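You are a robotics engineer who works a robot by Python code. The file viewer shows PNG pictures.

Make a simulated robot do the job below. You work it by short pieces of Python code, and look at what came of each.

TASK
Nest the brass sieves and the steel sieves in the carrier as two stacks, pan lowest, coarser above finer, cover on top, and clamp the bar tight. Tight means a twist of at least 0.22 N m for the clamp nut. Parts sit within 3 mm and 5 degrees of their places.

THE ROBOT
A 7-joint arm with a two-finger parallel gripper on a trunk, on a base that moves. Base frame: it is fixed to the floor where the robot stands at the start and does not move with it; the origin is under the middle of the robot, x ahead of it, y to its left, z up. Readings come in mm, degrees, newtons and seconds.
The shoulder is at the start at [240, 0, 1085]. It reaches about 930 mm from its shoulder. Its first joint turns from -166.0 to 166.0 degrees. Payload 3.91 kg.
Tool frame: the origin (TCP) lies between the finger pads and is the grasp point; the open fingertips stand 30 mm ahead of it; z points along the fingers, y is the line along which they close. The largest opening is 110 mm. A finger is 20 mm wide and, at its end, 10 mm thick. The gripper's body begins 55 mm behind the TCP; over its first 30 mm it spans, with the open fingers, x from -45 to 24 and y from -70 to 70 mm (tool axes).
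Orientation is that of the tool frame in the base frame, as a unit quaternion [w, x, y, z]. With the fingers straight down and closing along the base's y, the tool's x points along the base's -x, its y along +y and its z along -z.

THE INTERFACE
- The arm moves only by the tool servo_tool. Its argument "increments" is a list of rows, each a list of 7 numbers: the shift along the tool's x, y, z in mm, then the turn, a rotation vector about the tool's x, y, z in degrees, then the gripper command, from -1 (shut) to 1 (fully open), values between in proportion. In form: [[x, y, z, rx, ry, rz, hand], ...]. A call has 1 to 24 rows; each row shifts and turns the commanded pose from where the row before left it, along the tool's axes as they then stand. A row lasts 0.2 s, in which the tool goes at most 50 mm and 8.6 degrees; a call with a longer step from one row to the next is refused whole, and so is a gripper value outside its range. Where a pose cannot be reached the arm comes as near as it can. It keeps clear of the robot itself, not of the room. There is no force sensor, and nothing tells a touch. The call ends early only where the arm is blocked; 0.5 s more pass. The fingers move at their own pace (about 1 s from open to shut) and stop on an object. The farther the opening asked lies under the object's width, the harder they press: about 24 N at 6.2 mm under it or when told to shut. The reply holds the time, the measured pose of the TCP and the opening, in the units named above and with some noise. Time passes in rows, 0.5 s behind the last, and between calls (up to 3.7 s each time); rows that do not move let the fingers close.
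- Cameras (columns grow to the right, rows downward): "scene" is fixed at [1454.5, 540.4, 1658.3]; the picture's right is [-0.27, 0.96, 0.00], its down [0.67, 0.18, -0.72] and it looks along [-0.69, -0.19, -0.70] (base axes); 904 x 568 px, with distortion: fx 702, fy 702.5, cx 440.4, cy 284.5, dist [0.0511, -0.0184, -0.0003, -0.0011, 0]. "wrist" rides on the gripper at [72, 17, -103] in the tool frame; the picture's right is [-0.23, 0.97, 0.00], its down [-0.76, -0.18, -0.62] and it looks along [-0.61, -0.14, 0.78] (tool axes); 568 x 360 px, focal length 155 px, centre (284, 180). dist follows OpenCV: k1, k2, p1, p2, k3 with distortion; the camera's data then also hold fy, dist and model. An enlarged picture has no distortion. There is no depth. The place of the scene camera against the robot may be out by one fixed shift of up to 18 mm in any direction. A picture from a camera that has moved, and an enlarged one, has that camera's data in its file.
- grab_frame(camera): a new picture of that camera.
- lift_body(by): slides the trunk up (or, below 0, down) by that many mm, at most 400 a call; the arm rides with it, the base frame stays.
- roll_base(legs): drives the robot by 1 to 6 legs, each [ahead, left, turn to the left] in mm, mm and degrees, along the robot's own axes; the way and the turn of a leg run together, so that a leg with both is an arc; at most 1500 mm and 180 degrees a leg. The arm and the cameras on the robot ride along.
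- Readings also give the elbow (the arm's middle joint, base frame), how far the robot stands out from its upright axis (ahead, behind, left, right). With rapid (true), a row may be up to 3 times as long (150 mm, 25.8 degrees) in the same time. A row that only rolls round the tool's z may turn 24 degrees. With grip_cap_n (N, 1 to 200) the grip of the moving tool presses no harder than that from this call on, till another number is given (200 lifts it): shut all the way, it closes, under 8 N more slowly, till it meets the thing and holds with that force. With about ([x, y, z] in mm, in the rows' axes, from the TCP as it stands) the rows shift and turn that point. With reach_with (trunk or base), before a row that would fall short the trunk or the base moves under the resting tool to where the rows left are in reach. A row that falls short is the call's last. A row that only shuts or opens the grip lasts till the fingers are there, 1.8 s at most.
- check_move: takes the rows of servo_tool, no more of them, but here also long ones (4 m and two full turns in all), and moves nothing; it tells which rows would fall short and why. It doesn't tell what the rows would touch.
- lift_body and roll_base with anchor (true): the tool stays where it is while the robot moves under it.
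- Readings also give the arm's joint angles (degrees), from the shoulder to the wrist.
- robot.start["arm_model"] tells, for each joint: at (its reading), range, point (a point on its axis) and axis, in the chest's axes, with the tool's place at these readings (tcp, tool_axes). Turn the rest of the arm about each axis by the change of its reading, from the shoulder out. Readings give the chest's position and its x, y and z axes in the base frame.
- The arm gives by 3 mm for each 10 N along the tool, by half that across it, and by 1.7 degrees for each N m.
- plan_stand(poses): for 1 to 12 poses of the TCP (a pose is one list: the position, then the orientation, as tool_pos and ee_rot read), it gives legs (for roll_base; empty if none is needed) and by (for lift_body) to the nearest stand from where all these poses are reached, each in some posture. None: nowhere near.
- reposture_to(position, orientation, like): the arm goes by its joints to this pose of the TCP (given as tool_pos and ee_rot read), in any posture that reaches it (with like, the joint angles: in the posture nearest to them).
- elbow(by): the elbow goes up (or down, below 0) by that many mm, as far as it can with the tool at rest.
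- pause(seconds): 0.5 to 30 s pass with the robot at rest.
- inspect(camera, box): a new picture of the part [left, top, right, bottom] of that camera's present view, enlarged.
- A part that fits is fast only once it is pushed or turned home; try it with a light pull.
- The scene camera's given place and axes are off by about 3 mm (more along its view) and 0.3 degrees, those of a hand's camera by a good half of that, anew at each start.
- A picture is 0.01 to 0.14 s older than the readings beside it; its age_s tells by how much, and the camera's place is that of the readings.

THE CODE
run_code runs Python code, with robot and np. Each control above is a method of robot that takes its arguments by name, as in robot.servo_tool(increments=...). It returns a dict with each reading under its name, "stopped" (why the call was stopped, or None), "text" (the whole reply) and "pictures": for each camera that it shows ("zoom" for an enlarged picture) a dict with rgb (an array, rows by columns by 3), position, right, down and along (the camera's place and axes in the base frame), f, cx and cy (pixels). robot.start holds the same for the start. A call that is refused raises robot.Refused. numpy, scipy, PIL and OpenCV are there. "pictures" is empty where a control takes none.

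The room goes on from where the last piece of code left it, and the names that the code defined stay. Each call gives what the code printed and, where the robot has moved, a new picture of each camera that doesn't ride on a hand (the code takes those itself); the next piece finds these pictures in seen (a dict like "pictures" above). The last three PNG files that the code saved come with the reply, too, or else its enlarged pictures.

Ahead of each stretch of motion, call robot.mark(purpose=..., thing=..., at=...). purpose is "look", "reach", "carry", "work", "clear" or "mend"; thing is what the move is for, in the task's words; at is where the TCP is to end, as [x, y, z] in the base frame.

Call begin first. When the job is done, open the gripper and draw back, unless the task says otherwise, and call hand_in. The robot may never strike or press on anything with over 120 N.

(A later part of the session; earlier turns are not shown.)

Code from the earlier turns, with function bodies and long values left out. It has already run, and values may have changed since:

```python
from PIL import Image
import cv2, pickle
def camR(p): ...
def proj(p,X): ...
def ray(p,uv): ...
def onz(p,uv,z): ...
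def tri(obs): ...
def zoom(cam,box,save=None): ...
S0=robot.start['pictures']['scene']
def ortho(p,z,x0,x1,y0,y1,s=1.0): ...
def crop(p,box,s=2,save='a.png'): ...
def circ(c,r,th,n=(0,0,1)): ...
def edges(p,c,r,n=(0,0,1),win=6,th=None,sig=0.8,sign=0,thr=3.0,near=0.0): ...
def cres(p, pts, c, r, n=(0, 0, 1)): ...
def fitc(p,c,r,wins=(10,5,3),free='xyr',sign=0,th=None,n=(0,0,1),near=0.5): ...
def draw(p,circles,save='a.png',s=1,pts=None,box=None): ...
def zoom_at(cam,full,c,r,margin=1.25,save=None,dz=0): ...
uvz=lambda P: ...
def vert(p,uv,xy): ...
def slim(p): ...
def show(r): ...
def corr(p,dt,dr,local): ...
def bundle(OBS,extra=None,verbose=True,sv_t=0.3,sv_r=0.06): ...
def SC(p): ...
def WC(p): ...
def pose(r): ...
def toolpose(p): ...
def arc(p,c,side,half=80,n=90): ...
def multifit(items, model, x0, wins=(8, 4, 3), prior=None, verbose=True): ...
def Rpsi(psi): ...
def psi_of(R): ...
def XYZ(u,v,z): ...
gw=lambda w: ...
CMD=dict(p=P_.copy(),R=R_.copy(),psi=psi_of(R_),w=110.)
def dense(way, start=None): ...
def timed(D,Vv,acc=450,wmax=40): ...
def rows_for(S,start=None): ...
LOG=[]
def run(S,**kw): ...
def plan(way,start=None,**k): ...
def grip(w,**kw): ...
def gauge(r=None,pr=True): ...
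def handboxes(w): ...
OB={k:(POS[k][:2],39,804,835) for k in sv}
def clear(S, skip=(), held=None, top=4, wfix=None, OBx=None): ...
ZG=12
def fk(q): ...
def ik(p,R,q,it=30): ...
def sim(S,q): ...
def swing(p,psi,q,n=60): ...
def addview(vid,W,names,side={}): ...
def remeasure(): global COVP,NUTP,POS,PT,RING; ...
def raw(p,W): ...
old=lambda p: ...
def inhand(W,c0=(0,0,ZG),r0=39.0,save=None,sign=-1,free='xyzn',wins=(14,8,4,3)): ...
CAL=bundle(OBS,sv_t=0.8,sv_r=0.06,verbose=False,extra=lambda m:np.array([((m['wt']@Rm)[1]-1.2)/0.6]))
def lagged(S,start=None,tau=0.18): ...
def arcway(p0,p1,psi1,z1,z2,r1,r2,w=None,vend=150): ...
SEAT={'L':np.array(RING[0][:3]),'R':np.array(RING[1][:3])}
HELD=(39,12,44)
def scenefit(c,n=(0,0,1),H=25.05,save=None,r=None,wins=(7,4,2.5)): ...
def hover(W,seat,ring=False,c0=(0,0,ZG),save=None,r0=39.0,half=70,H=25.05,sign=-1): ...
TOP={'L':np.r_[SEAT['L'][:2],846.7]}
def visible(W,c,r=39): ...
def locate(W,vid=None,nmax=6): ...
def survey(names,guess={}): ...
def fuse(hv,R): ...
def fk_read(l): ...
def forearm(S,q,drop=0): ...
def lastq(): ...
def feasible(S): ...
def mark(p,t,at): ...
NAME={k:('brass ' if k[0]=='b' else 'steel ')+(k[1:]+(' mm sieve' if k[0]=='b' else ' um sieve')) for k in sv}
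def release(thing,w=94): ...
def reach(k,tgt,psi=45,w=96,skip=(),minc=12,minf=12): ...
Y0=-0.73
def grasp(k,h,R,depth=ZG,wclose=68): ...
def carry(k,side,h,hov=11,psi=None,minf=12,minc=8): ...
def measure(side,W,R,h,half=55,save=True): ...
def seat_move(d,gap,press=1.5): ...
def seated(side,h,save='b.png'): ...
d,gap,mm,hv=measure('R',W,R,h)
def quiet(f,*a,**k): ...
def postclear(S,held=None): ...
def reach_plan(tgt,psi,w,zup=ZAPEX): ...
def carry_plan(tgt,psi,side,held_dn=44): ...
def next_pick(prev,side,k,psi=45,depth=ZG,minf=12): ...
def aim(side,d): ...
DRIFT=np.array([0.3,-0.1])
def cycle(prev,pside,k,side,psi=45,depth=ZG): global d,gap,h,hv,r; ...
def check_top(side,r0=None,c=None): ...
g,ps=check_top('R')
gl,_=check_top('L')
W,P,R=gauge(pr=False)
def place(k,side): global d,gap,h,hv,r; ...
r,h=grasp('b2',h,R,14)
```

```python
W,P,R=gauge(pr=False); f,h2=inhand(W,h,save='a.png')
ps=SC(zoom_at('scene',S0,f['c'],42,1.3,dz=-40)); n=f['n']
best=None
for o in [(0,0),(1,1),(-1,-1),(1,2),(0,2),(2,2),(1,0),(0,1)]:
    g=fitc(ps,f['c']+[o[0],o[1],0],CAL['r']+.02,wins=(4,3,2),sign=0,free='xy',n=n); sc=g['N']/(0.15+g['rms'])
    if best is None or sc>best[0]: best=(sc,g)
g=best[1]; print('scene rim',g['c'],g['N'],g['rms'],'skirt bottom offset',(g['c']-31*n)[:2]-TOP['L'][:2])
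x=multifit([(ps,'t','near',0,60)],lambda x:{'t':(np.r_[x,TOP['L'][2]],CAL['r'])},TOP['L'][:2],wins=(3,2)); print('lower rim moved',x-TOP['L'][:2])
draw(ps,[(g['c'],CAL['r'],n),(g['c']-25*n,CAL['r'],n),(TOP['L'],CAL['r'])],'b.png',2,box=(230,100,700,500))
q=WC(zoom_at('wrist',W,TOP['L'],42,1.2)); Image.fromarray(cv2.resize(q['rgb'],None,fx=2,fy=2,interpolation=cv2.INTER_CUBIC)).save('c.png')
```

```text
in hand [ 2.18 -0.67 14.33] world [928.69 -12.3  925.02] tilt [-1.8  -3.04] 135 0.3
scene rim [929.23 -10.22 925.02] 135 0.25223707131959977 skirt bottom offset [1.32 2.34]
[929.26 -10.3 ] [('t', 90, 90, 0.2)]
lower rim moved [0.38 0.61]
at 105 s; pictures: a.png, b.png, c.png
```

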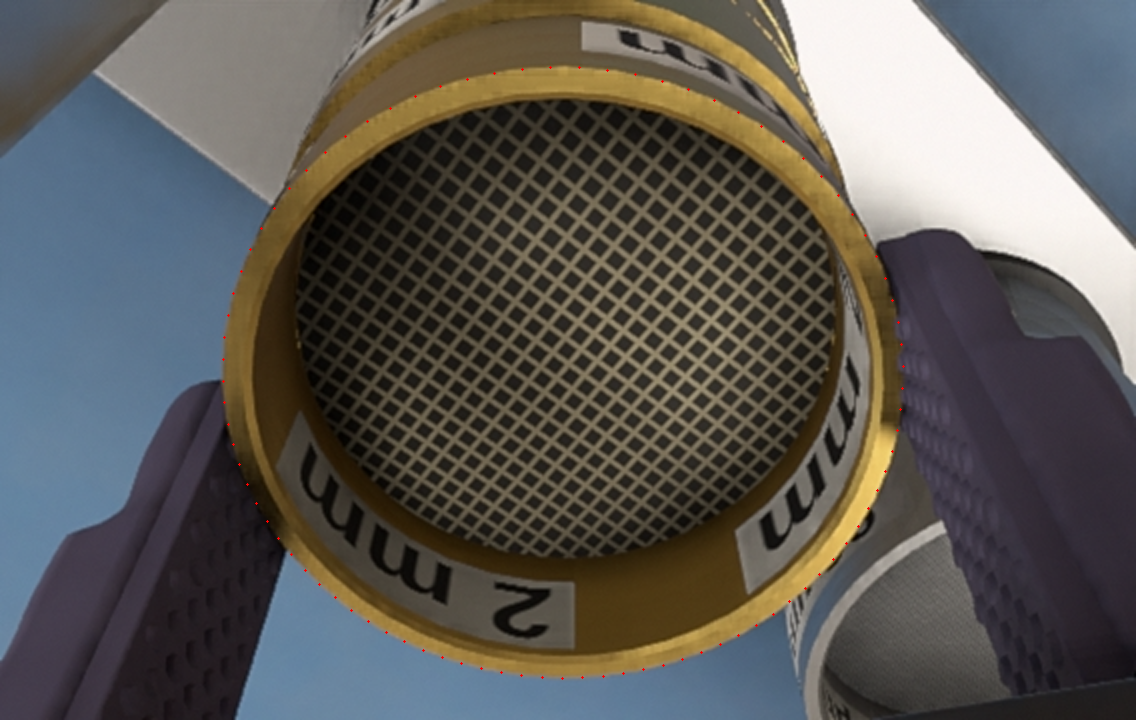

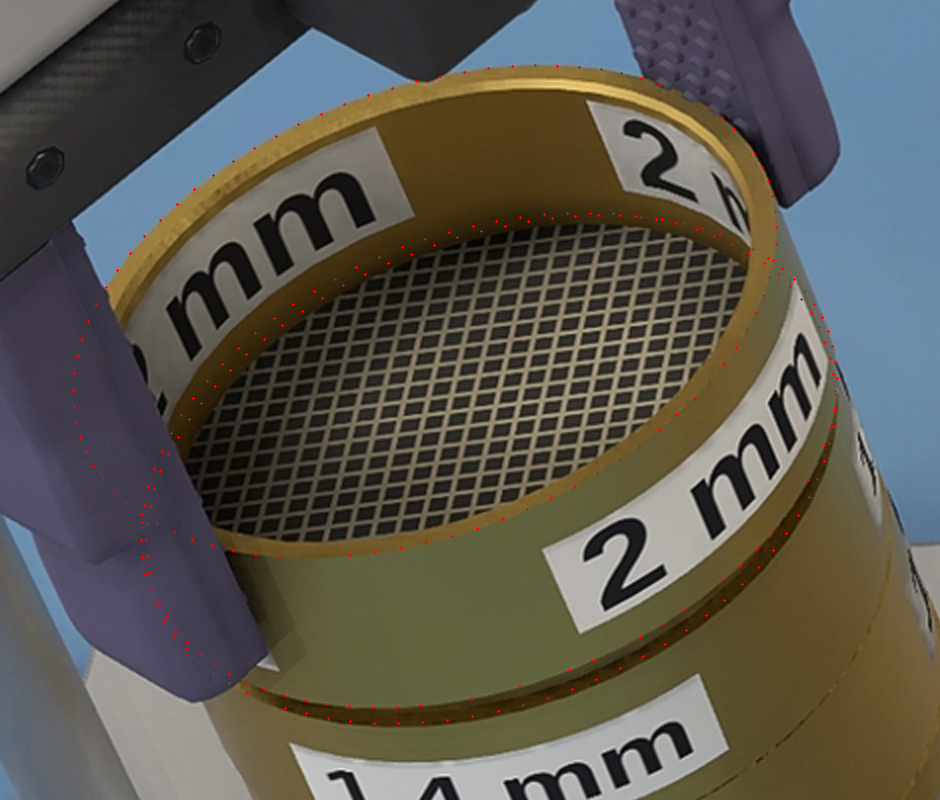

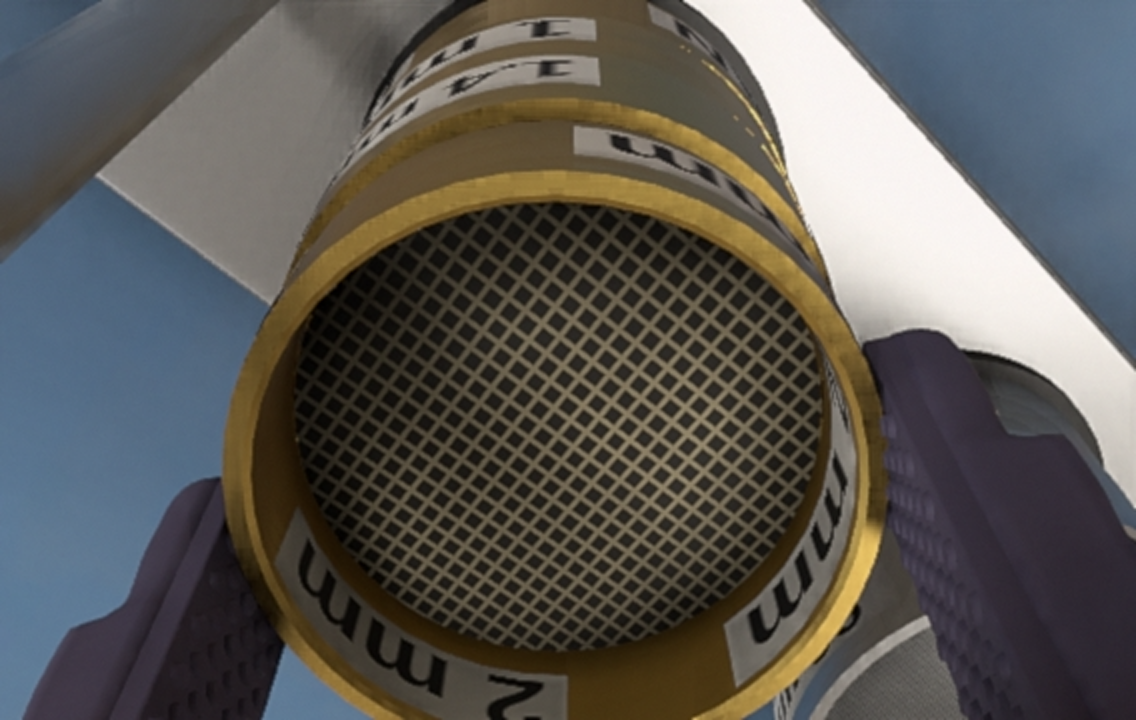

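```python
p=CMD['p'].copy(); sh=np.array([-0.8,-1.35])
mark('mend',NAME['b2'],p+np.r_[sh,-1.5])
r=run(np.array([np.r_[p+np.r_[sh*f_,z_],CMD['psi'],CMD['w']] for f_,z_ in [(0.2,2.5),(1,3.0),(1,2.0),(1,0),(1,-2)]]))
ez,exy,tl=seated('L',h)
```

```text
tcp uvz [ 875.02 -315.34  936.04] err [-0.49 -0.26  3.94] rot err [-0.2  -0.09 -0.12]
 w 76.6 J [6.1, 97.7, 100.4, 83.9, 81.2, 80.4, 35.3] elbow [ 838.47   43.41 1193.5 ] read-gauge [ 0.33 -0.29 -0.64] t 106.3
in hand [ 1.78 -0.77 14.06] world [930.34 -10.39 921.98] tilt [-0.14  0.14] 157 0.21
[930.09  -9.34] [('t', 67, 70, 0.18), ('b', 11, 19, 0.77)]
rim z by wrist - expected -0.02  scene xy - expected [1.21 1.57] chest tilt [-0.0003, 0.0, 1.0]
at 106 s; pictures: scene, b.png
```

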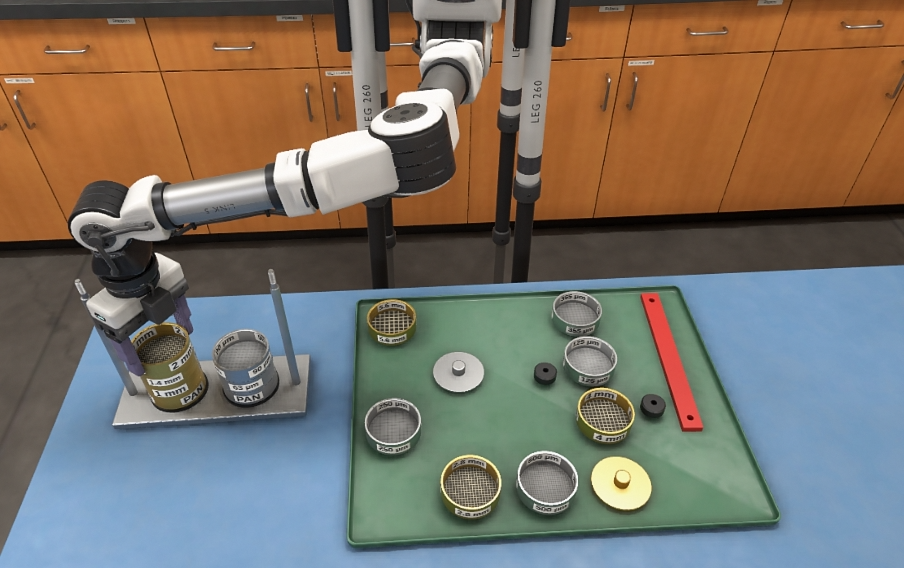

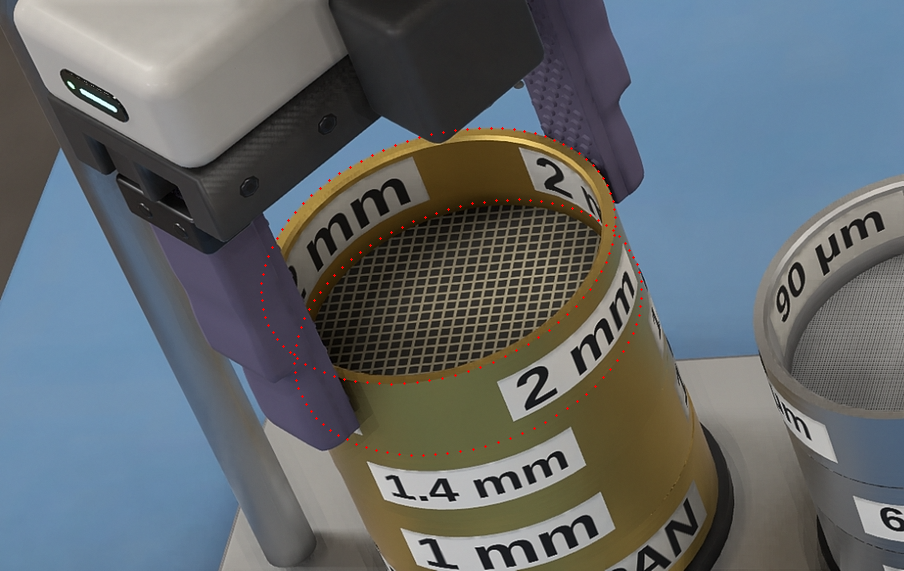

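```python
p=CMD['p'].copy(); sh=np.array([-1.8,-0.2])
mark('carry',NAME['b2'],p+np.r_[sh,1])
r=run(np.array([np.r_[p+np.r_[sh*f_,z_],CMD['psi'],CMD['w']] for f_,z_ in [(0.5,1.0),(1,1.0)]]))
ez,exy,tl=seated('L',h); print('off ring',TOP['L'][:2]+exy-SEAT['L'][:2])
```

```text
tcp uvz [ 873.59 -315.16  934.42] err [-0.1  -0.36  1.33] rot err [-0.18 -0.02 -0.05]
 w 76.6 J [6.1, 97.7, 100.4, 84.0, 81.1, 80.4, 35.2] elbow [ 838.47   43.41 1193.5 ] read-gauge [0.24 1.41 1.08] t 106.7
in hand [ 1.76 -0.76 14.1 ] world [928.91 -10.65 920.33] tilt [-0.08  0.08] 153 0.22
[929.23  -9.15] [('t', 65, 68, 0.18), ('b', 22, 30, 0.51)]
rim z by wrist - expected -1.67  scene xy - expected [0.35 1.76] chest tilt [-0.0001, 0.0001, 1.0]
off ring [1.14 0.29]
at 107 s; pictures: scene, b.png
```

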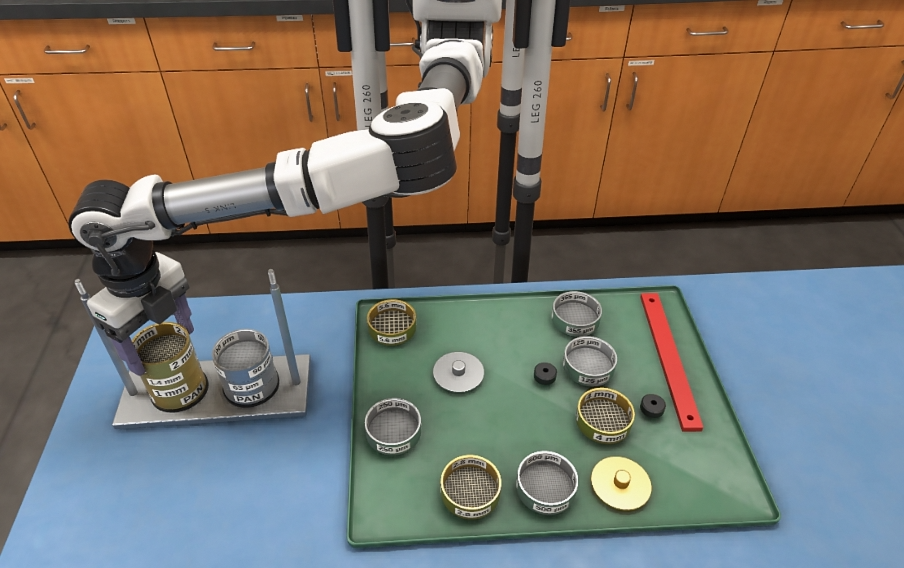

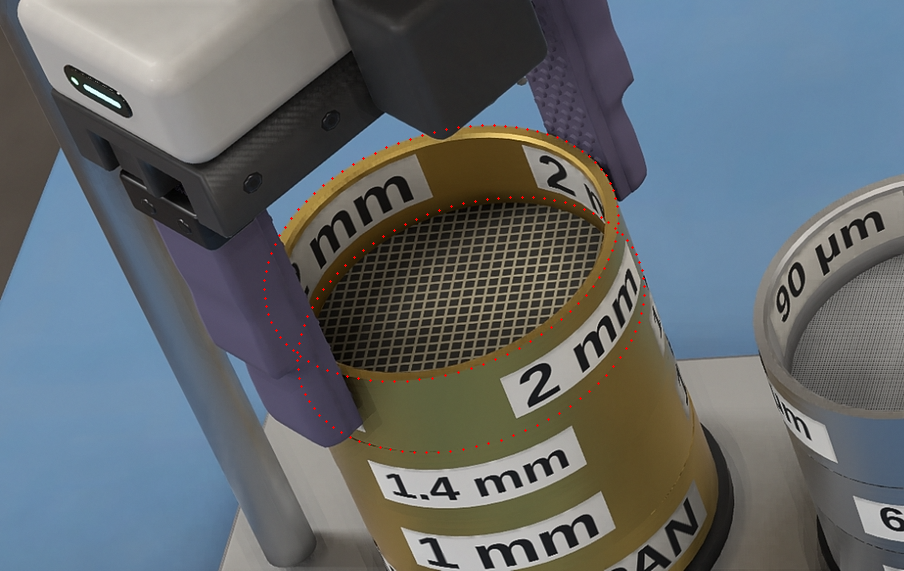

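```python
from matplotlib.path import Path as _P
```

```text
Traceback (most recent call last):
  File "code57", line 2, in <module>
    from matplotlib.path import Path as _P
ModuleNotFoundError: No module named 'matplotlib'
at 107 s; pictures: none, as the robot has not moved
```

```python
def gradimg(p,sig=1.0):
    im=cv2.GaussianBlur(p['rgb'].astype(np.float32),(0,0),sig)
    return np.stack([cv2.Sobel(im,cv2.CV_32F,1,0,ksize=3)/8,cv2.Sobel(im,cv2.CV_32F,0,1,ksize=3)/8],-1)
def gridfit(p,arcs,c,rng=4.5,step=0.25,mask=None):
    # arcs: (dz vector, r, n, thetas, sign); best xy shift of c by edge strength
    G=gradimg(p); H,Wd=G.shape[:2]; offs=np.array([(a,b) for a in np.arange(-rng,rng+.01,step) for b in np.arange(-rng,rng+.01,step)]); sc=np.zeros(len(offs))
    for dv,r_,n,th,sign in arcs:
        X=circ(c+dv,r_,th,n); uv=proj(p,X); t=proj(p,circ(c+dv,r_,th+1e-3,n))-uv; t/=np.linalg.norm(t,axis=1,keepdims=True)
        nn=np.stack([t[:,1],-t[:,0]],1); nn*=np.sign((nn*(proj(p,circ(c+dv,r_+.5,th,n))-uv)).sum(1))[:,None]
        UV=proj(p,(X[None]+np.c_[offs,np.zeros(len(offs))][:,None]).reshape(-1,3)).reshape(len(offs),-1,2).astype(np.float32)
        g=np.stack([cv2.remap(np.ascontiguousarray(G[...,k]),UV[...,0],UV[...,1],cv2.INTER_LINEAR) for k in(0,1)],-1)
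        gn=(g*nn[None,:,None,:]).sum(-1); m=np.linalg.norm(gn,axis=-1)
        if sign: m=m*(np.sign(gn.sum(-1))==sign)
        if mask is not None: m=m*cv2.remap(mask,UV[...,0],UV[...,1],cv2.INTER_NEAREST)
        sc+=np.minimum(m,8).sum(1)
    i=sc.argmax(); far=np.linalg.norm(offs-offs[i],axis=1)>1.5
    return c[:2]+offs[i],sc[i],sc[far].max()
def hover(W,seat,ring=False,c0=(0,0,ZG),save=None,r0=39.0,half=55,H=25.05,sign=-1,f=None):
    if f is None: f,h=inhand(W,c0,r0,sign=sign)
    c=f['c'];n=f['n']; q=WC(zoom_at('wrist',W,seat,42,1.2)); th=np.linspace(0,6.283,90)
    mask=np.ones(q['rgb'].shape[:2],np.float32)
    hull=cv2.convexHull(np.vstack([proj(q,circ(c,39.05,th,n)),proj(q,circ(c-H*n,39.05,th,n))]).astype(np.float32)).reshape(-1,2)
    cv2.fillPoly(mask,[hull.round().astype(np.int32)],0); mask=cv2.erode(mask,np.ones((5,5),np.uint8))
    x,s1,s2=gridfit(q,[(np.zeros(3),39.05,(0,0,1),arc(q,seat,'near',half),-1)],seat,rng=4.5,mask=mask)
    x=multifit([(q,'t','near',-1,half)],lambda x:{'t':(np.r_[x,seat[2]],39.05)},x,wins=(2,2),verbose=True); cc=(np.r_[x,seat[2]],39.05)
    dw=c[:2]-x; cs=np.r_[seat[:2]+dw,c[2]]; rr=CAL['r']+.02
    ps=SC(zoom_at('scene',S0,cs,42,1.3,dz=-40))
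    y,t1,t2=gridfit(ps,[(np.zeros(3),rr,n,arc(ps,cs,'all',n=60),0),(-H*n,rr,n,arc(ps,cs,'near',85),0)],cs,rng=3.5)
    y=multifit([(ps,'t','far',0,85),(ps,'b','near',0,85)],lambda x:{'t':(np.r_[x,c[2]],rr,n),'b':(np.r_[x,c[2]]-n*H,rr,n)},y,wins=(2,2))
    dsn=y-seat[:2]
    print('offset wrist',dw,'scene',dsn,'scores',round(s1),round(s2),round(t1),round(t2),'rim z',round(c[2],2))
    if save: draw(q,[cc,(c,39,n)],'a.png',2); draw(ps,[(np.r_[y,c[2]],rr,n),(np.r_[y,c[2]]-n*H,rr,n)],'b.png',1)
    return dict(dw=dw,ds=dsn,c=c,n=n)
TOP['L'][:2]=[929.2,-9.2]
r,h=next_pick('b2','L','s125')
r,W,P,R=carry('s125','R',h,hov=12)
d,gap,mm,hv=measure('R',W,R,h)
```

```text
clear [(('s125', 'tip+'), 19.7, [867.0, 298.0, 884.0]), (('s125', 'tip-'), 19.7, [867.0, 298.0, 884.0]), (('post0', 'body'), 22.0, [874.0, -315.0, 934.0]), (('post0', 'wrist'), 23.8, [874.0, -315.0, 934.0])]
forearm (77.0, 0, [874.0, -315.0, 942.0], 1198) end J [-86.  88.  99. 120.  96.  83.  99.] e 0.0
tcp uvz [865.93 297.15 885.72] err [-0.84 -1.11  2.19] rot err [ 0.04  0.04 -0.09]
 w 95.5 J [-86.3, 88.2, 98.7, 120.2, 96.1, 83.4, 99.3] elbow [ 558.2   476.91 1135.5 ] read-gauge [ 0.34 -0.15 -1.22] t 112.4
top L [ 873.84 -315.77  922.  ] off ring [1.   0.23] tilt [-0.05 -0.07] 180 0.15
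in hand [-1.55 -1.68 48.97] world [721.21 567.35 836.75] tilt [-0.12  0.15] 180 0.12
in hand [ 0.55 -0.71 13.99] world [720.73 568.21 835.27] tilt [-0.23 -0.01] 180 0.14
tcp uvz [867.98 298.8  849.29] err [-0.97  0.14  2.73] rot err [ 0.18 -0.13  0.03]
 w 77.1 J [-85.6, 85.8, 103.0, 118.4, 100.1, 80.6, 99.6] elbow [ 559.29  473.98 1118.3 ] read-gauge [ 0.65 -0.89 -0.59] t 114.3
in hand [ 0.71 -0.77 12.11] world [720.86 567.95 837.18] tilt [-0.2  -0.04] 173 0.18
clear [(('post1', 'held'), 14.4, [872.0, -206.0, 1086.0]), (('n1', 'held'), 16.3, [869.0, 298.0, 868.0]), (('post1', 'box'), 17.0, [872.0, -212.0, 982.0]), (('n1', 'tip-'), 17.2, [869.0, 298.0, 847.0])]
forearm (64.5, 45, [872.0, -212.0, 946.0], 1226) end J [-10. 103. 101. 102.  80.  77.  36.] e 0.0
tcp uvz [ 873.15 -210.5   946.34] err [0.68 1.44 0.23] rot err [-0.03  0.05  0.05]
 w 77.1 J [-10.8, 99.4, 98.0, 102.1, 82.4, 80.3, 35.7] elbow [ 848.73  147.15 1206.4 ] read-gauge [ 0.85 -0.42  0.16] t 119.3
in hand [ 0.64 -0.77 12.17] world [894.18  89.07 934.16] tilt [0.09 0.15] 156 0.19
[893.53  87.38] [('t', 84, 88, 0.3)]
[893.05  89.11] [('t', 46, 53, 0.27), ('b', 59, 70, 0.34)]
offset wrist [0.65 1.7 ] scene [0.25 1.31] scores 623 325 1201 888 rim z 934.16
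fused offset [0.62 1.61] dz 0.47 mismatch 0.01
gap 12.64
at 119 s; pictures: scene, c.png, a.png, b.png
```

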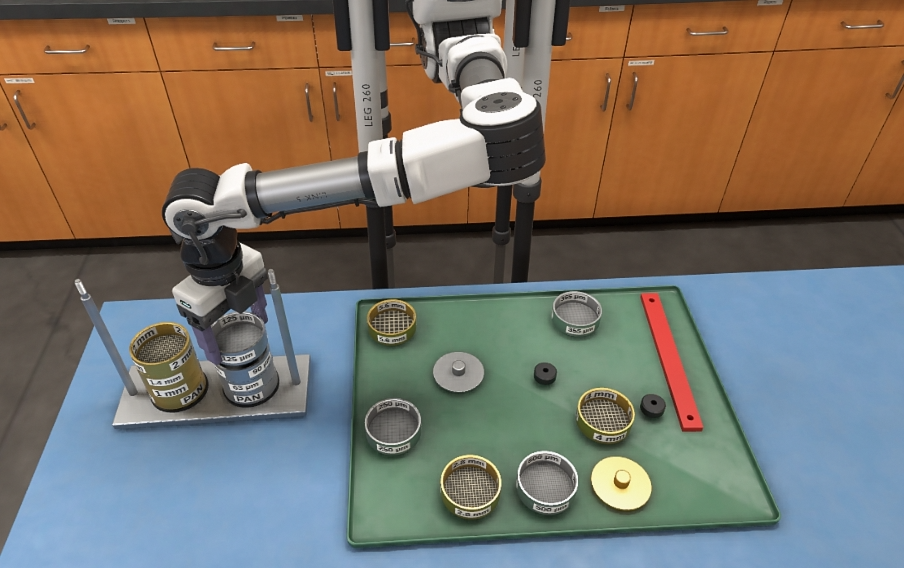

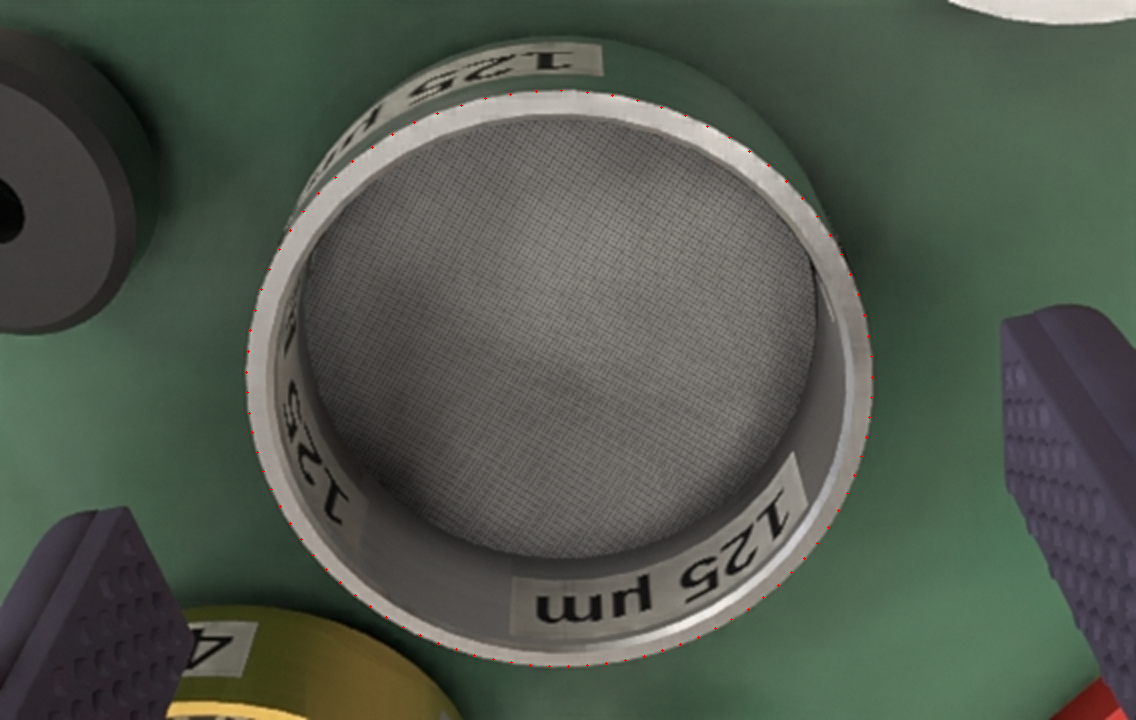

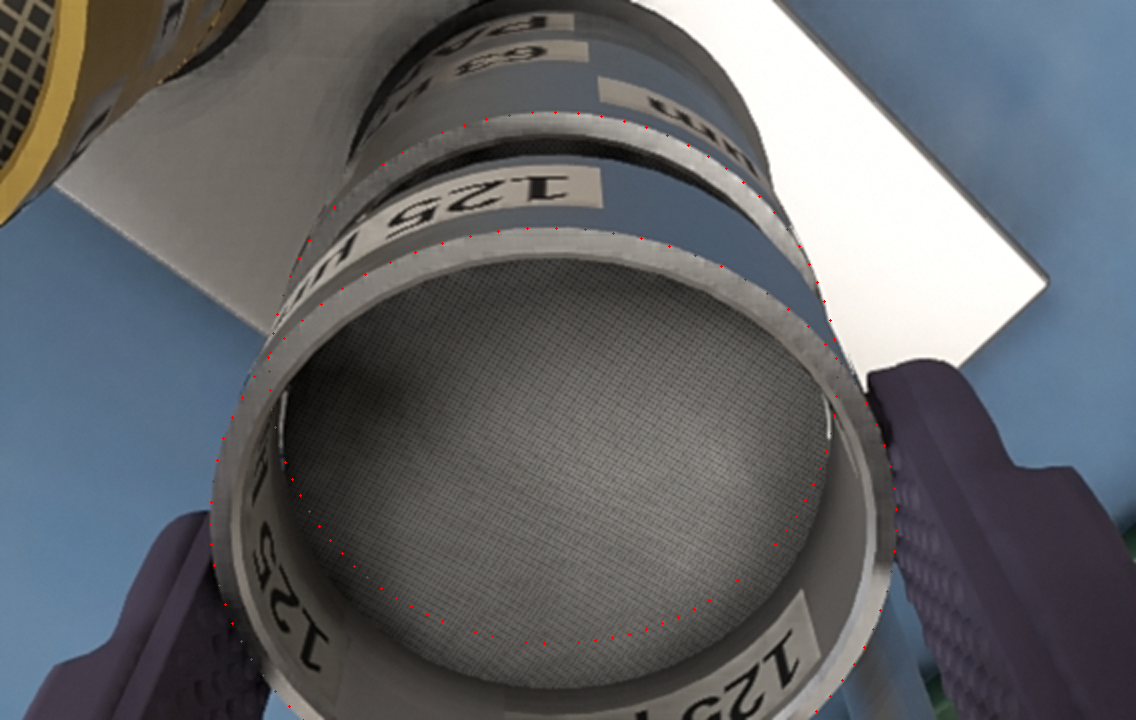

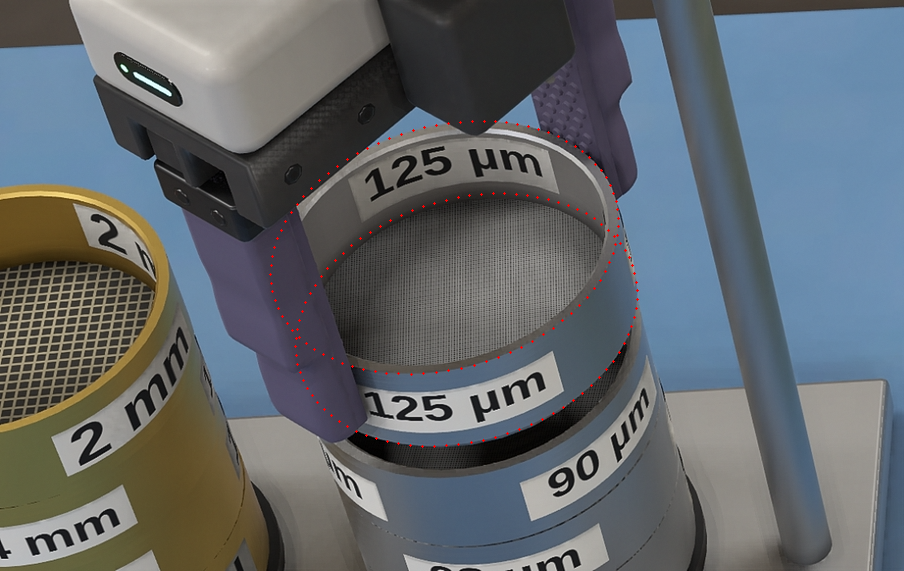

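```python
def seated(side,h,save='d.png'):
    W,P,R=gauge(LOG[-1]); f,h2=inhand(W,h); c=f['c']; exp=TOP[side]+[0,0,25]; rr=CAL['r']+.02; n=f['n']
    ps=SC(zoom_at('scene',S0,exp,42,1.3,dz=-40))
    y,t1,t2=gridfit(ps,[(np.zeros(3),rr,n,arc(ps,exp,'all',n=60),0)],exp,rng=3.5)
    if save: draw(ps,[(np.r_[y,exp[2]],rr,n)],save,1)
    print('rim z by wrist - expected',round(c[2]-exp[2],2),' scene xy - expected',y-exp[:2],'off ring',y-SEAT[side][:2],'chest tilt',LOG[-1]['chest axes'][2])
    return c[2]-exp[2],y-exp[:2],np.degrees(np.hypot(*f['n'][:2]))
def step(prev,pside,k,side,psi=45):
    global r,h,d,gap,hv,mm,W,P,R
    assert mm<0.5 and np.linalg.norm(d)<4 and 7.5<gap<17,'check the hover'
    r=seat_move(aim(pside,d)+DRIFT,gap,press=1.5); ez,exy,tl=seated(pside,h)
    assert abs(ez)<1.8 and tl<0.8 and np.linalg.norm(exy)<2 and np.linalg.norm(TOP[pside][:2]+exy-SEAT[pside][:2])<2.0,'not seated'
    TOP[pside][:2]+=exy
    if k is None: return
    r,h=next_pick(prev,pside,k,psi=psi)
    r,W,P,R=carry(k,side,h,hov=12)
    d,gap,mm,hv=measure(side,W,R,h)
step('s125','R','b2.8','L')
```

```text
tcp uvz [ 871.4  -210.67  934.21] err [0.04 1.79 2.24] rot err [-0.02 -0.03  0.09]
 w 77.1 J [-10.3, 98.5, 99.1, 101.8, 83.5, 79.4, 35.4] elbow [ 846.86  142.72 1198.8 ] read-gauge [ 1.85 -0.78  0.19] t 120.6
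in hand [ 0.65 -0.77 12.16] world [892.6   88.33 922.06] tilt [0.01 0.16] 158 0.19
rim z by wrist - expected 0.06  scene xy - expected [ 0.5  -0.25] off ring [ 0.54 -0.67] chest tilt [0.0001, 0.0, 1.0]
clear [(('post1', 'box'), 17.0, [871.0, -212.0, 932.0]), (('b2.8', 'tip+'), 19.7, [1066.0, 97.0, 884.0]), (('b2.8', 'tip-'), 19.7, [1066.0, 97.0, 884.0]), (('post1', 'body'), 20.8, [871.0, -212.0, 932.0])]
forearm (56.5, 45, [871.0, -212.0, 940.0], 1204) end J [-41.  89.  98.  84.  90.  82.  90.] e 0.0
tcp uvz [1066.68   97.17  886.22] err [0.78 0.63 2.69] rot err [-0.07  0.27 -0.07]
 w 94.9 J [-40.3, 89.1, 98.3, 83.5, 89.7, 81.9, 90.5] elbow [ 789.39  322.31 1144.  ] read-gauge [ 1.99  0.43 -0.02] t 125.6
top R [ 872.42 -212.33  922.  ] off ring [ 0.81 -0.26] tilt [-0.03 -0.05] 180 0.16
in hand [ 1.13  0.24 49.48] world [973.67 443.3  836.75] tilt [-0.1   0.09] 180 0.12
in hand [-1.1  -0.59 10.6 ] world [975.48 443.46 836.53] tilt [-0.17  0.13] 180 0.14
tcp uvz [1066.12   95.88  847.05] err [ 2.04 -0.18  0.99] rot err [-0.12  0.17 -0.08]
 w 77.3 J [-40.0, 86.3, 100.9, 82.8, 92.2, 78.9, 90.4] elbow [ 789.25  321.3  1124.2 ] read-gauge [-0.81  0.54 -0.15] t 127.6
in hand [-0.7  -0.73 10.59] world [975.44 443.15 836.46] tilt [-0.15  0.09] 175 0.2
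clear [(('post0', 'held'), 19.4, [873.0, -316.0, 1034.0]), (('post0', 'body'), 20.5, [873.0, -316.0, 978.0]), (('s500', 'held'), 22.1, [1064.0, 97.0, 847.0]), (('stackR', 'held'), 26.8, [873.0, -316.0, 970.0])]
forearm (100.7, 0, [873.0, -316.0, 970.0], 1209) end J [  6. 100.  98.  83.  79.  83.  35.] e 0.0
tcp uvz [ 874.35 -316.45  969.35] err [ 0.89  0.2  -0.23] rot err [-0.19  0.23  0.03]
 w 77.3 J [5.9, 99.6, 97.8, 83.4, 79.2, 83.3, 35.7] elbow [ 837.79   42.38 1209.3 ] read-gauge [ 0.5   0.28 -0.65] t 132.3
in hand [-0.77 -0.73 10.69] world [930.67  -9.17 958.66] tilt [-0.03  0.08] 155 0.25
[929.64 -11.01] [('t', 51, 56, 0.25)]
[929.07  -8.89] [('t', 70, 73, 0.24), ('b', 57, 70, 0.3)]
offset wrist [1.03 1.84] scene [-0.03  0.32] scores 377 317 1324 980 rim z 958.66
fused offset [1.01 1.52] dz 1.46 mismatch 0.14
gap 13.12
at 132 s; pictures: scene, c.png, a.png, b.png
```

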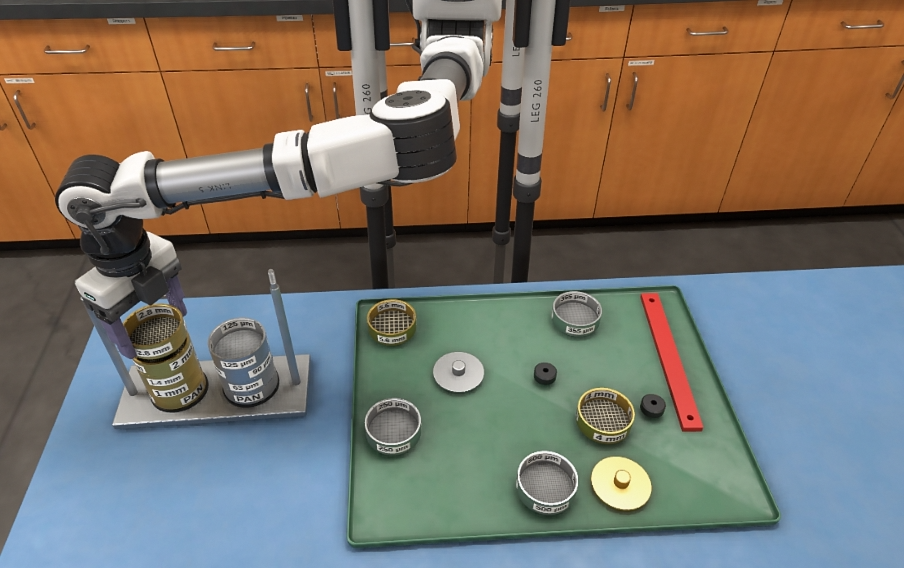

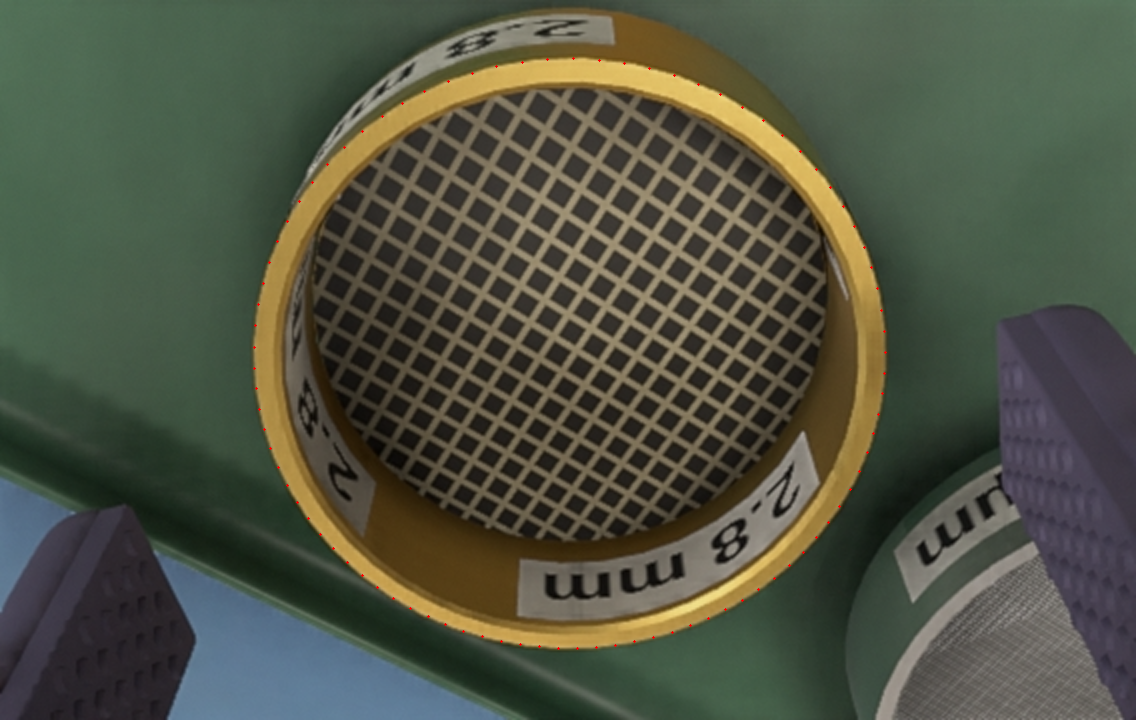

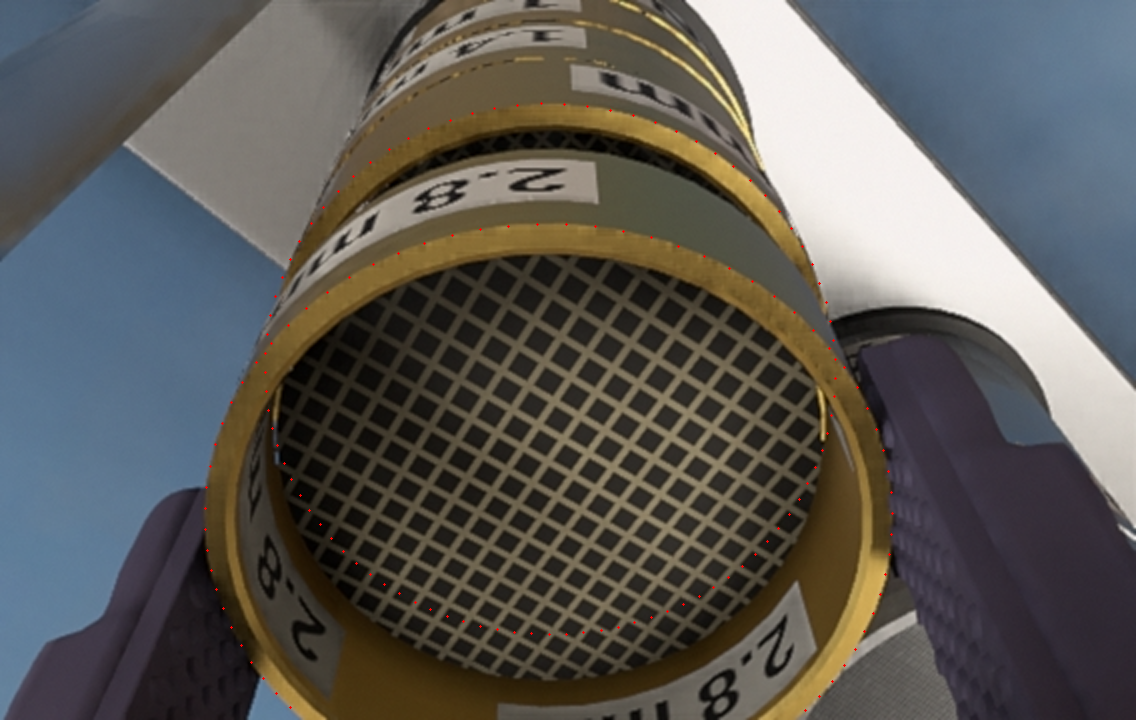

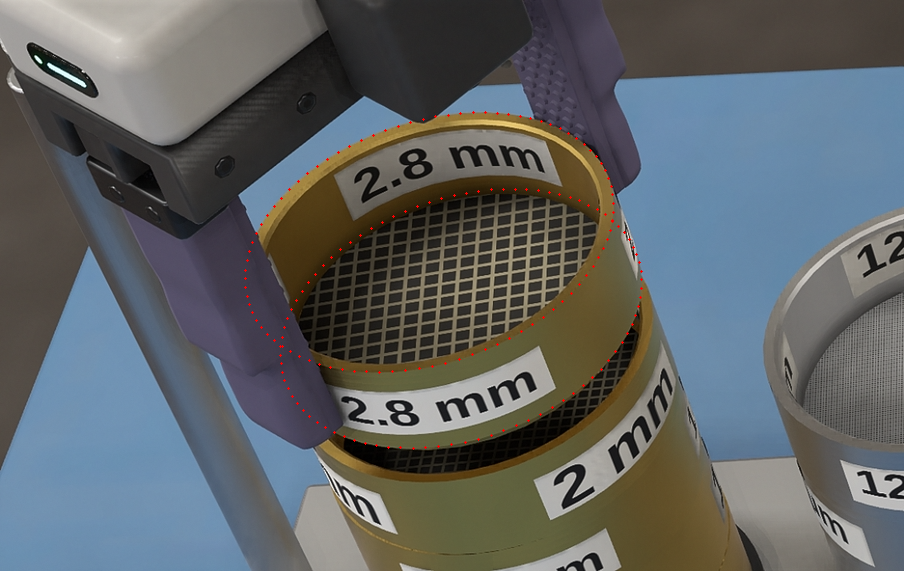

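```python
W,P,R=gauge(pr=False); d1,gap1,mm,hv=measure('L',W,R,h,save=False)
rp=robot.pause(seconds=0.5); W,P,R=gauge(rp); d,gap,mm,hv=measure('L',W,R,h,save=False)
print(d1,gap1,d,gap)
Image.fromarray(W['rgb']).save('a.png')
```

```text
in hand [-0.78 -0.73 10.7 ] world [930.67  -9.16 958.65] tilt [-0.04  0.08] 155 0.27
[929.64 -11.01] [('t', 53, 58, 0.28)]
[929.06  -8.9 ] [('t', 70, 73, 0.25), ('b', 58, 71, 0.32)]
offset wrist [1.04 1.84] scene [-0.04  0.31] scores 382 322 1321 978 rim z 958.65
fused offset [1.01 1.52] dz 1.47 mismatch 0.14
gap 13.12
tcp uvz [ 874.57 -316.43  969.35] err [ 1.09  0.29 -0.24] rot err [-0.19  0.23  0.03]
 w 77.3 J [5.9, 99.6, 97.8, 83.4, 79.2, 83.3, 35.7] elbow [ 837.79   42.38 1209.3 ] read-gauge [ 0.6   0.19 -0.65] t 132.8
in hand [-0.78 -0.73 10.69] world [930.87  -9.08 958.65] tilt [-0.05  0.08] 150 0.24
[929.17 -11.05] [('t', 58, 64, 0.29)]
[930.19  -8.08] [('t', 71, 74, 0.21), ('b', 62, 72, 0.28)]
offset wrist [1.7  1.97] scene [1.09 1.14] scores 409 296 1316 967 rim z 958.65
fused offset [1.68 1.8 ] dz 0.82 mismatch 0.05
gap 12.47
[1.01 1.52] 13.124563055816111 [1.68 1.8 ] 12.46954988852383
at 133 s; pictures: scene, a.png
```

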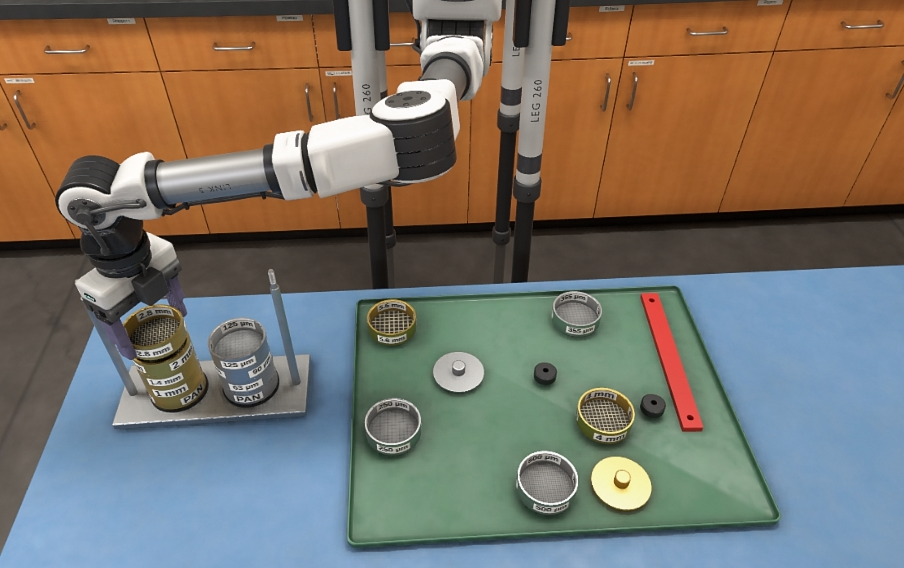

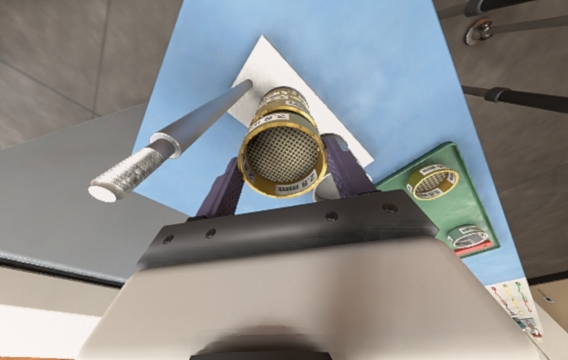

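```python
DRIFT=np.array([0.0,-0.2])
def settle():
    rp=robot.pause(seconds=0.5); return gauge(pr=False)
def step(prev,pside,k,side,psi=45):
    global r,h,d,gap,hv,mm,W,P,R
    assert mm<0.5 and np.linalg.norm(d)<4.5 and 7.5<gap<17,'check the hover'
    r=seat_move(aim(pside,d)+DRIFT,gap,press=1.8); ez,exy,tl=seated(pside,h)
    assert abs(ez)<1.8 and tl<0.8 and np.linalg.norm(exy)<2 and np.linalg.norm(TOP[pside][:2]+exy-SEAT[pside][:2])<2.0,'not seated'
    TOP[pside][:2]+=exy
    if k is None: return
    r,h=next_pick(prev,pside,k,psi=psi)
    r,W,P,R=carry(k,side,h,hov=12); W,P,R=settle()
    d,gap,mm,hv=measure(side,W,R,h)
step('b2.8','L','s250','R')
```

```text
tcp uvz [ 871.01 -317.96  958.02] err [ 0.6  -0.58  2.7 ] rot err [-0.16  0.17 -0.09]
 w 77.3 J [6.4, 98.8, 98.7, 83.7, 80.0, 82.4, 35.0] elbow [ 840.15   39.75 1202.3 ] read-gauge [ 1.35  0.31 -0.82] t 134.2
in hand [-0.72 -0.71 10.6 ] world [928.   -11.74 947.41] tilt [-0.06  0.03] 160 0.24
rim z by wrist - expected 0.41  scene xy - expected [-1.5 -2. ] off ring [-0.5  -1.77] chest tilt [-0.0001, 0.0001, 1.0]
Traceback (most recent call last):
  File "code61", line 15, in <module>
    step('b2.8','L','s250','R')
    ~~~~^^^^^^^^^^^^^^^^^^^^^^^
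  File "code61", line 9, in step
    assert abs(ez)<1.8 and tl<0.8 and np.linalg.norm(exy)<2 and np.linalg.norm(TOP[pside][:2]+exy-SEAT[pside][:2])<2.0,'not seated'
           ^^^^^^^^^^^^^^^^^^^^^^^^^^^^^^^^^^^^^^^^^^^^^^^^^^^^^^^^^^^^^^^^^^^^^^^^^^^^^^^^^^^^^^^^^^^^^^^^^^^^^^^^^^^
AssertionError: not seated
at 134 s; pictures: scene, d.png
```

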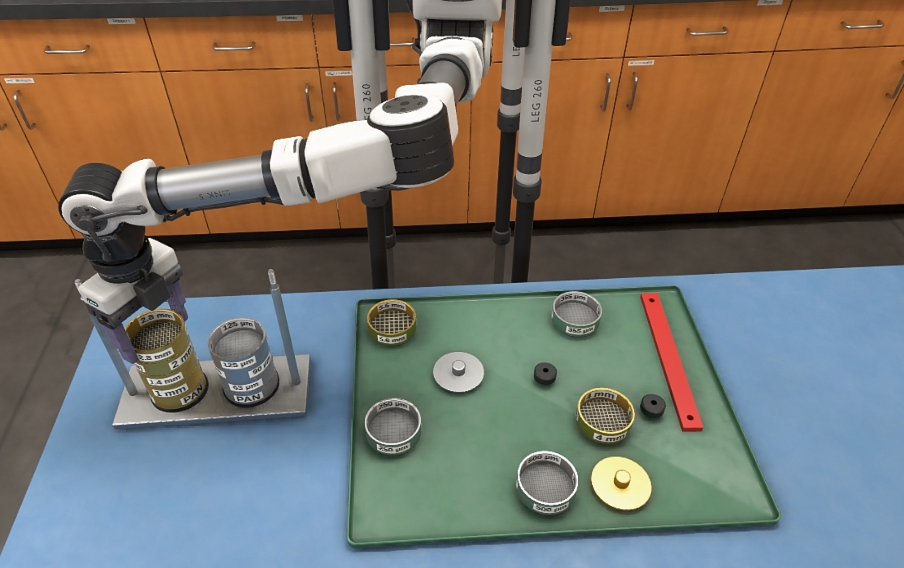

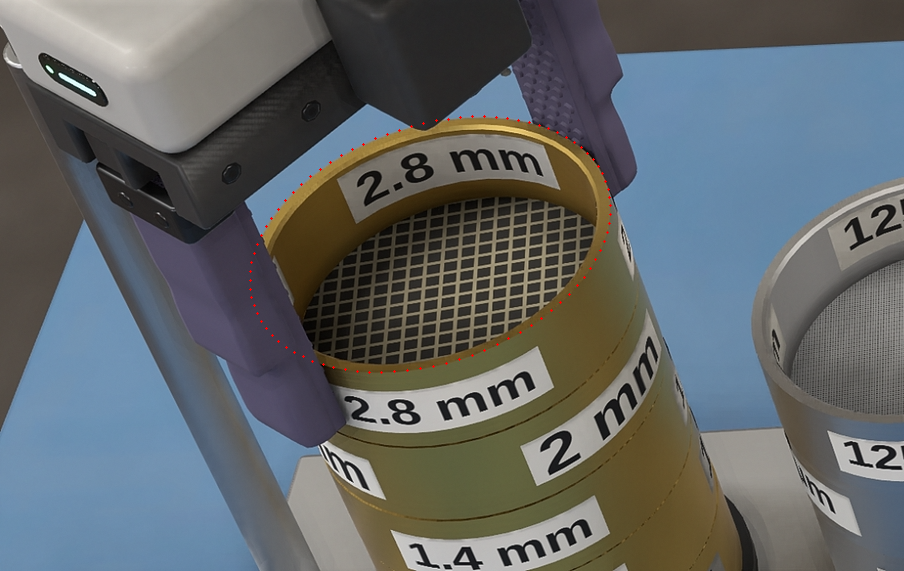

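```python
TOP['L'][:2]+=np.array([-1.5,-2.0])
HB={'L':np.array([0.6,0.4,0.]),'R':np.array([1.2,0.5,0.])}
def aimoff(side):
    e=SEAT[side][:2]-TOP[side][:2]; n=np.linalg.norm(e); return e*min(1,0.7/max(n,1e-6))
def carry(k,side,h,hov=11,psi=None,minf=12,minc=8):
    psi=psi or (55 if side=='L' else 53)
    o=Rpsi(psi)@np.array([h[0],h[1]-Y0,0]); tgt=TOP[side]+[0,0,25+h[2]+hov]-o-HB[side]+np.r_[aimoff(side),0]
    S=carry_plan(tgt,psi,side); cl=clear(lagged(S),held=HELD,skip=('stack'+side,)); fa,q=forearm(S,lastq())
    assert cl>minc and fa>minf and feasible(S),'not run'
    mark('carry',NAME[k],tgt-[0,0,hov]); r=run(S); W,P,R=gauge(r); return r,W,P,R
def step(prev,pside,k,side,psi=45):
    global r,h,d,gap,hv,mm,W,P,R
    if prev and not DONE.get(prev):
        assert mm<0.5 and np.linalg.norm(d-aimoff(pside))<3 and 7.5<gap<17,'check the hover'
        r=seat_move(0.4*(d-aimoff(pside)),gap,press=1.8); ez,exy,tl=seated(pside,h)
        assert abs(ez)<1.8 and tl<0.8 and np.linalg.norm(TOP[pside][:2]+exy-SEAT[pside][:2])<2.0,'not seated'
        TOP[pside][:2]+=exy; DONE[prev]=True
    if k is None: return
    r,h=next_pick(prev,pside,k,psi=psi)
    r,W,P,R=carry(k,side,h,hov=12); W,P,R=settle()
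    d,gap,mm,hv=measure(side,W,R,h); print('aim',aimoff(side))
def grasp(k,h,R,depth=ZG,wclose=68):
    assert abs(h[0])<15 and abs(h[1])<15
    d=R@np.array([h[0],h[1]-Y0,0.]); d[2]=0; n=np.linalg.norm(d); d=d*max(0.4,(n-1.5)/max(n,1e-6)); p=CMD['p']+d+[0,0,-(h[2]-depth-0.5)]
    S=plan([dict(p=CMD['p']+d+[0,0,-8],v=90,r=6),dict(p=p,v=90)]); r=run(S)
    W,P,R=gauge(pr=False); f,h=inhand(W,(0,Y0,depth))
    assert f['N']>100 and abs(h[0])<3 and abs(h[1]-Y0)<4,'part not between the fingers'
    r=grip(wclose); W,P,R=gauge(r); f,h=inhand(W,(0,Y0,depth))
    assert 75<r['width']<79.5
    del OB[k]; return r,h
DONE={'b2.8':True}
step('b2.8','L','s250','R')
```

```text
clear [(('post0', 'body'), 18.2, [871.0, -317.0, 956.0]), (('s250', 'tip+'), 19.7, [965.0, -3.0, 884.0]), (('s250', 'tip-'), 19.7, [965.0, -3.0, 884.0]), (('post0', 'cam'), 26.8, [871.0, -317.0, 956.0])]
forearm (95.3, 0, [871.0, -317.0, 964.0], 1207) end J [-38.  91. 101. 104.  91.  79.  67.] e 0.0
tcp uvz [964.84  -1.15 886.94] err [-0.82  1.2   3.41] rot err [0.09 0.07 0.13]
 w 95.0 J [-38.3, 91.3, 100.2, 104.6, 91.3, 79.9, 67.3] elbow [ 798.43  309.08 1155.8 ] read-gauge [ 0.8  -1.31 -1.54] t 138.7
top L [ 872.18 -317.02  947.  ] off ring [-0.15 -1.5 ] tilt [-0.01 -0.07] 180 0.14
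in hand [-0.06 -0.95 50.11] world [911.82 317.53 836.83] tilt [-0.1   0.06] 180 0.12
in hand [ 0.72 -1.28 10.99] world [912.13 316.67 835.95] tilt [-0.11 -0.08] 180 0.17
tcp uvz [965.11  -1.17 846.87] err [-0.64  1.29  0.95] rot err [ 0.23 -0.04  0.14]
 w 77.1 J [-37.7, 88.5, 103.8, 103.1, 94.7, 77.0, 67.4] elbow [ 800.07  307.12 1137.7 ] read-gauge [ 1.24  0.12 -0.17] t 140.6
in hand [ 1.04 -0.74 10.54] world [911.48 316.67 836.33] tilt [-0.13 -0.09] 176 0.21
clear [(('post1', 'held'), 14.9, [874.0, -205.0, 1093.0]), (('post1', 'box'), 16.2, [871.0, -211.0, 993.0]), (('post1', 'body'), 19.5, [871.0, -211.0, 984.0]), (('stackL', 'held'), 26.5, [871.0, -211.0, 990.0])]
forearm (84.5, 45, [871.0, -211.0, 970.0], 1225) end J [-11. 102.  97. 102.  79.  81.  36.] e 0.0
tcp uvz [ 871.4  -212.    971.62] err [ 0.5  -0.73  2.08] rot err [ 0.11  0.01 -0.02]
 w 77.1 J [-10.7, 101.9, 96.3, 101.8, 79.4, 81.6, 36.1] elbow [ 841.82  146.18 1221.5 ] read-gauge [ 0.8   0.07 -0.52] t 144.6
in hand [ 0.98 -0.75 10.59] world [893.1   86.87 961.52] tilt [-0.01  0.01] 161 0.21
[893.79  87.17] [('t', 66, 68, 0.26)]
[892.64  87.39] [('t', 53, 61, 0.31), ('b', 66, 71, 0.25)]
offset wrist [-0.69 -0.3 ] scene [-0.93 -0.56] scores 439 345 1285 795 rim z 961.52
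fused offset [-0.7  -0.36] dz 0.29 mismatch 0.02
gap 14.81
aim [-0.67  0.21]
at 145 s; pictures: scene, c.png, a.png, b.png
```

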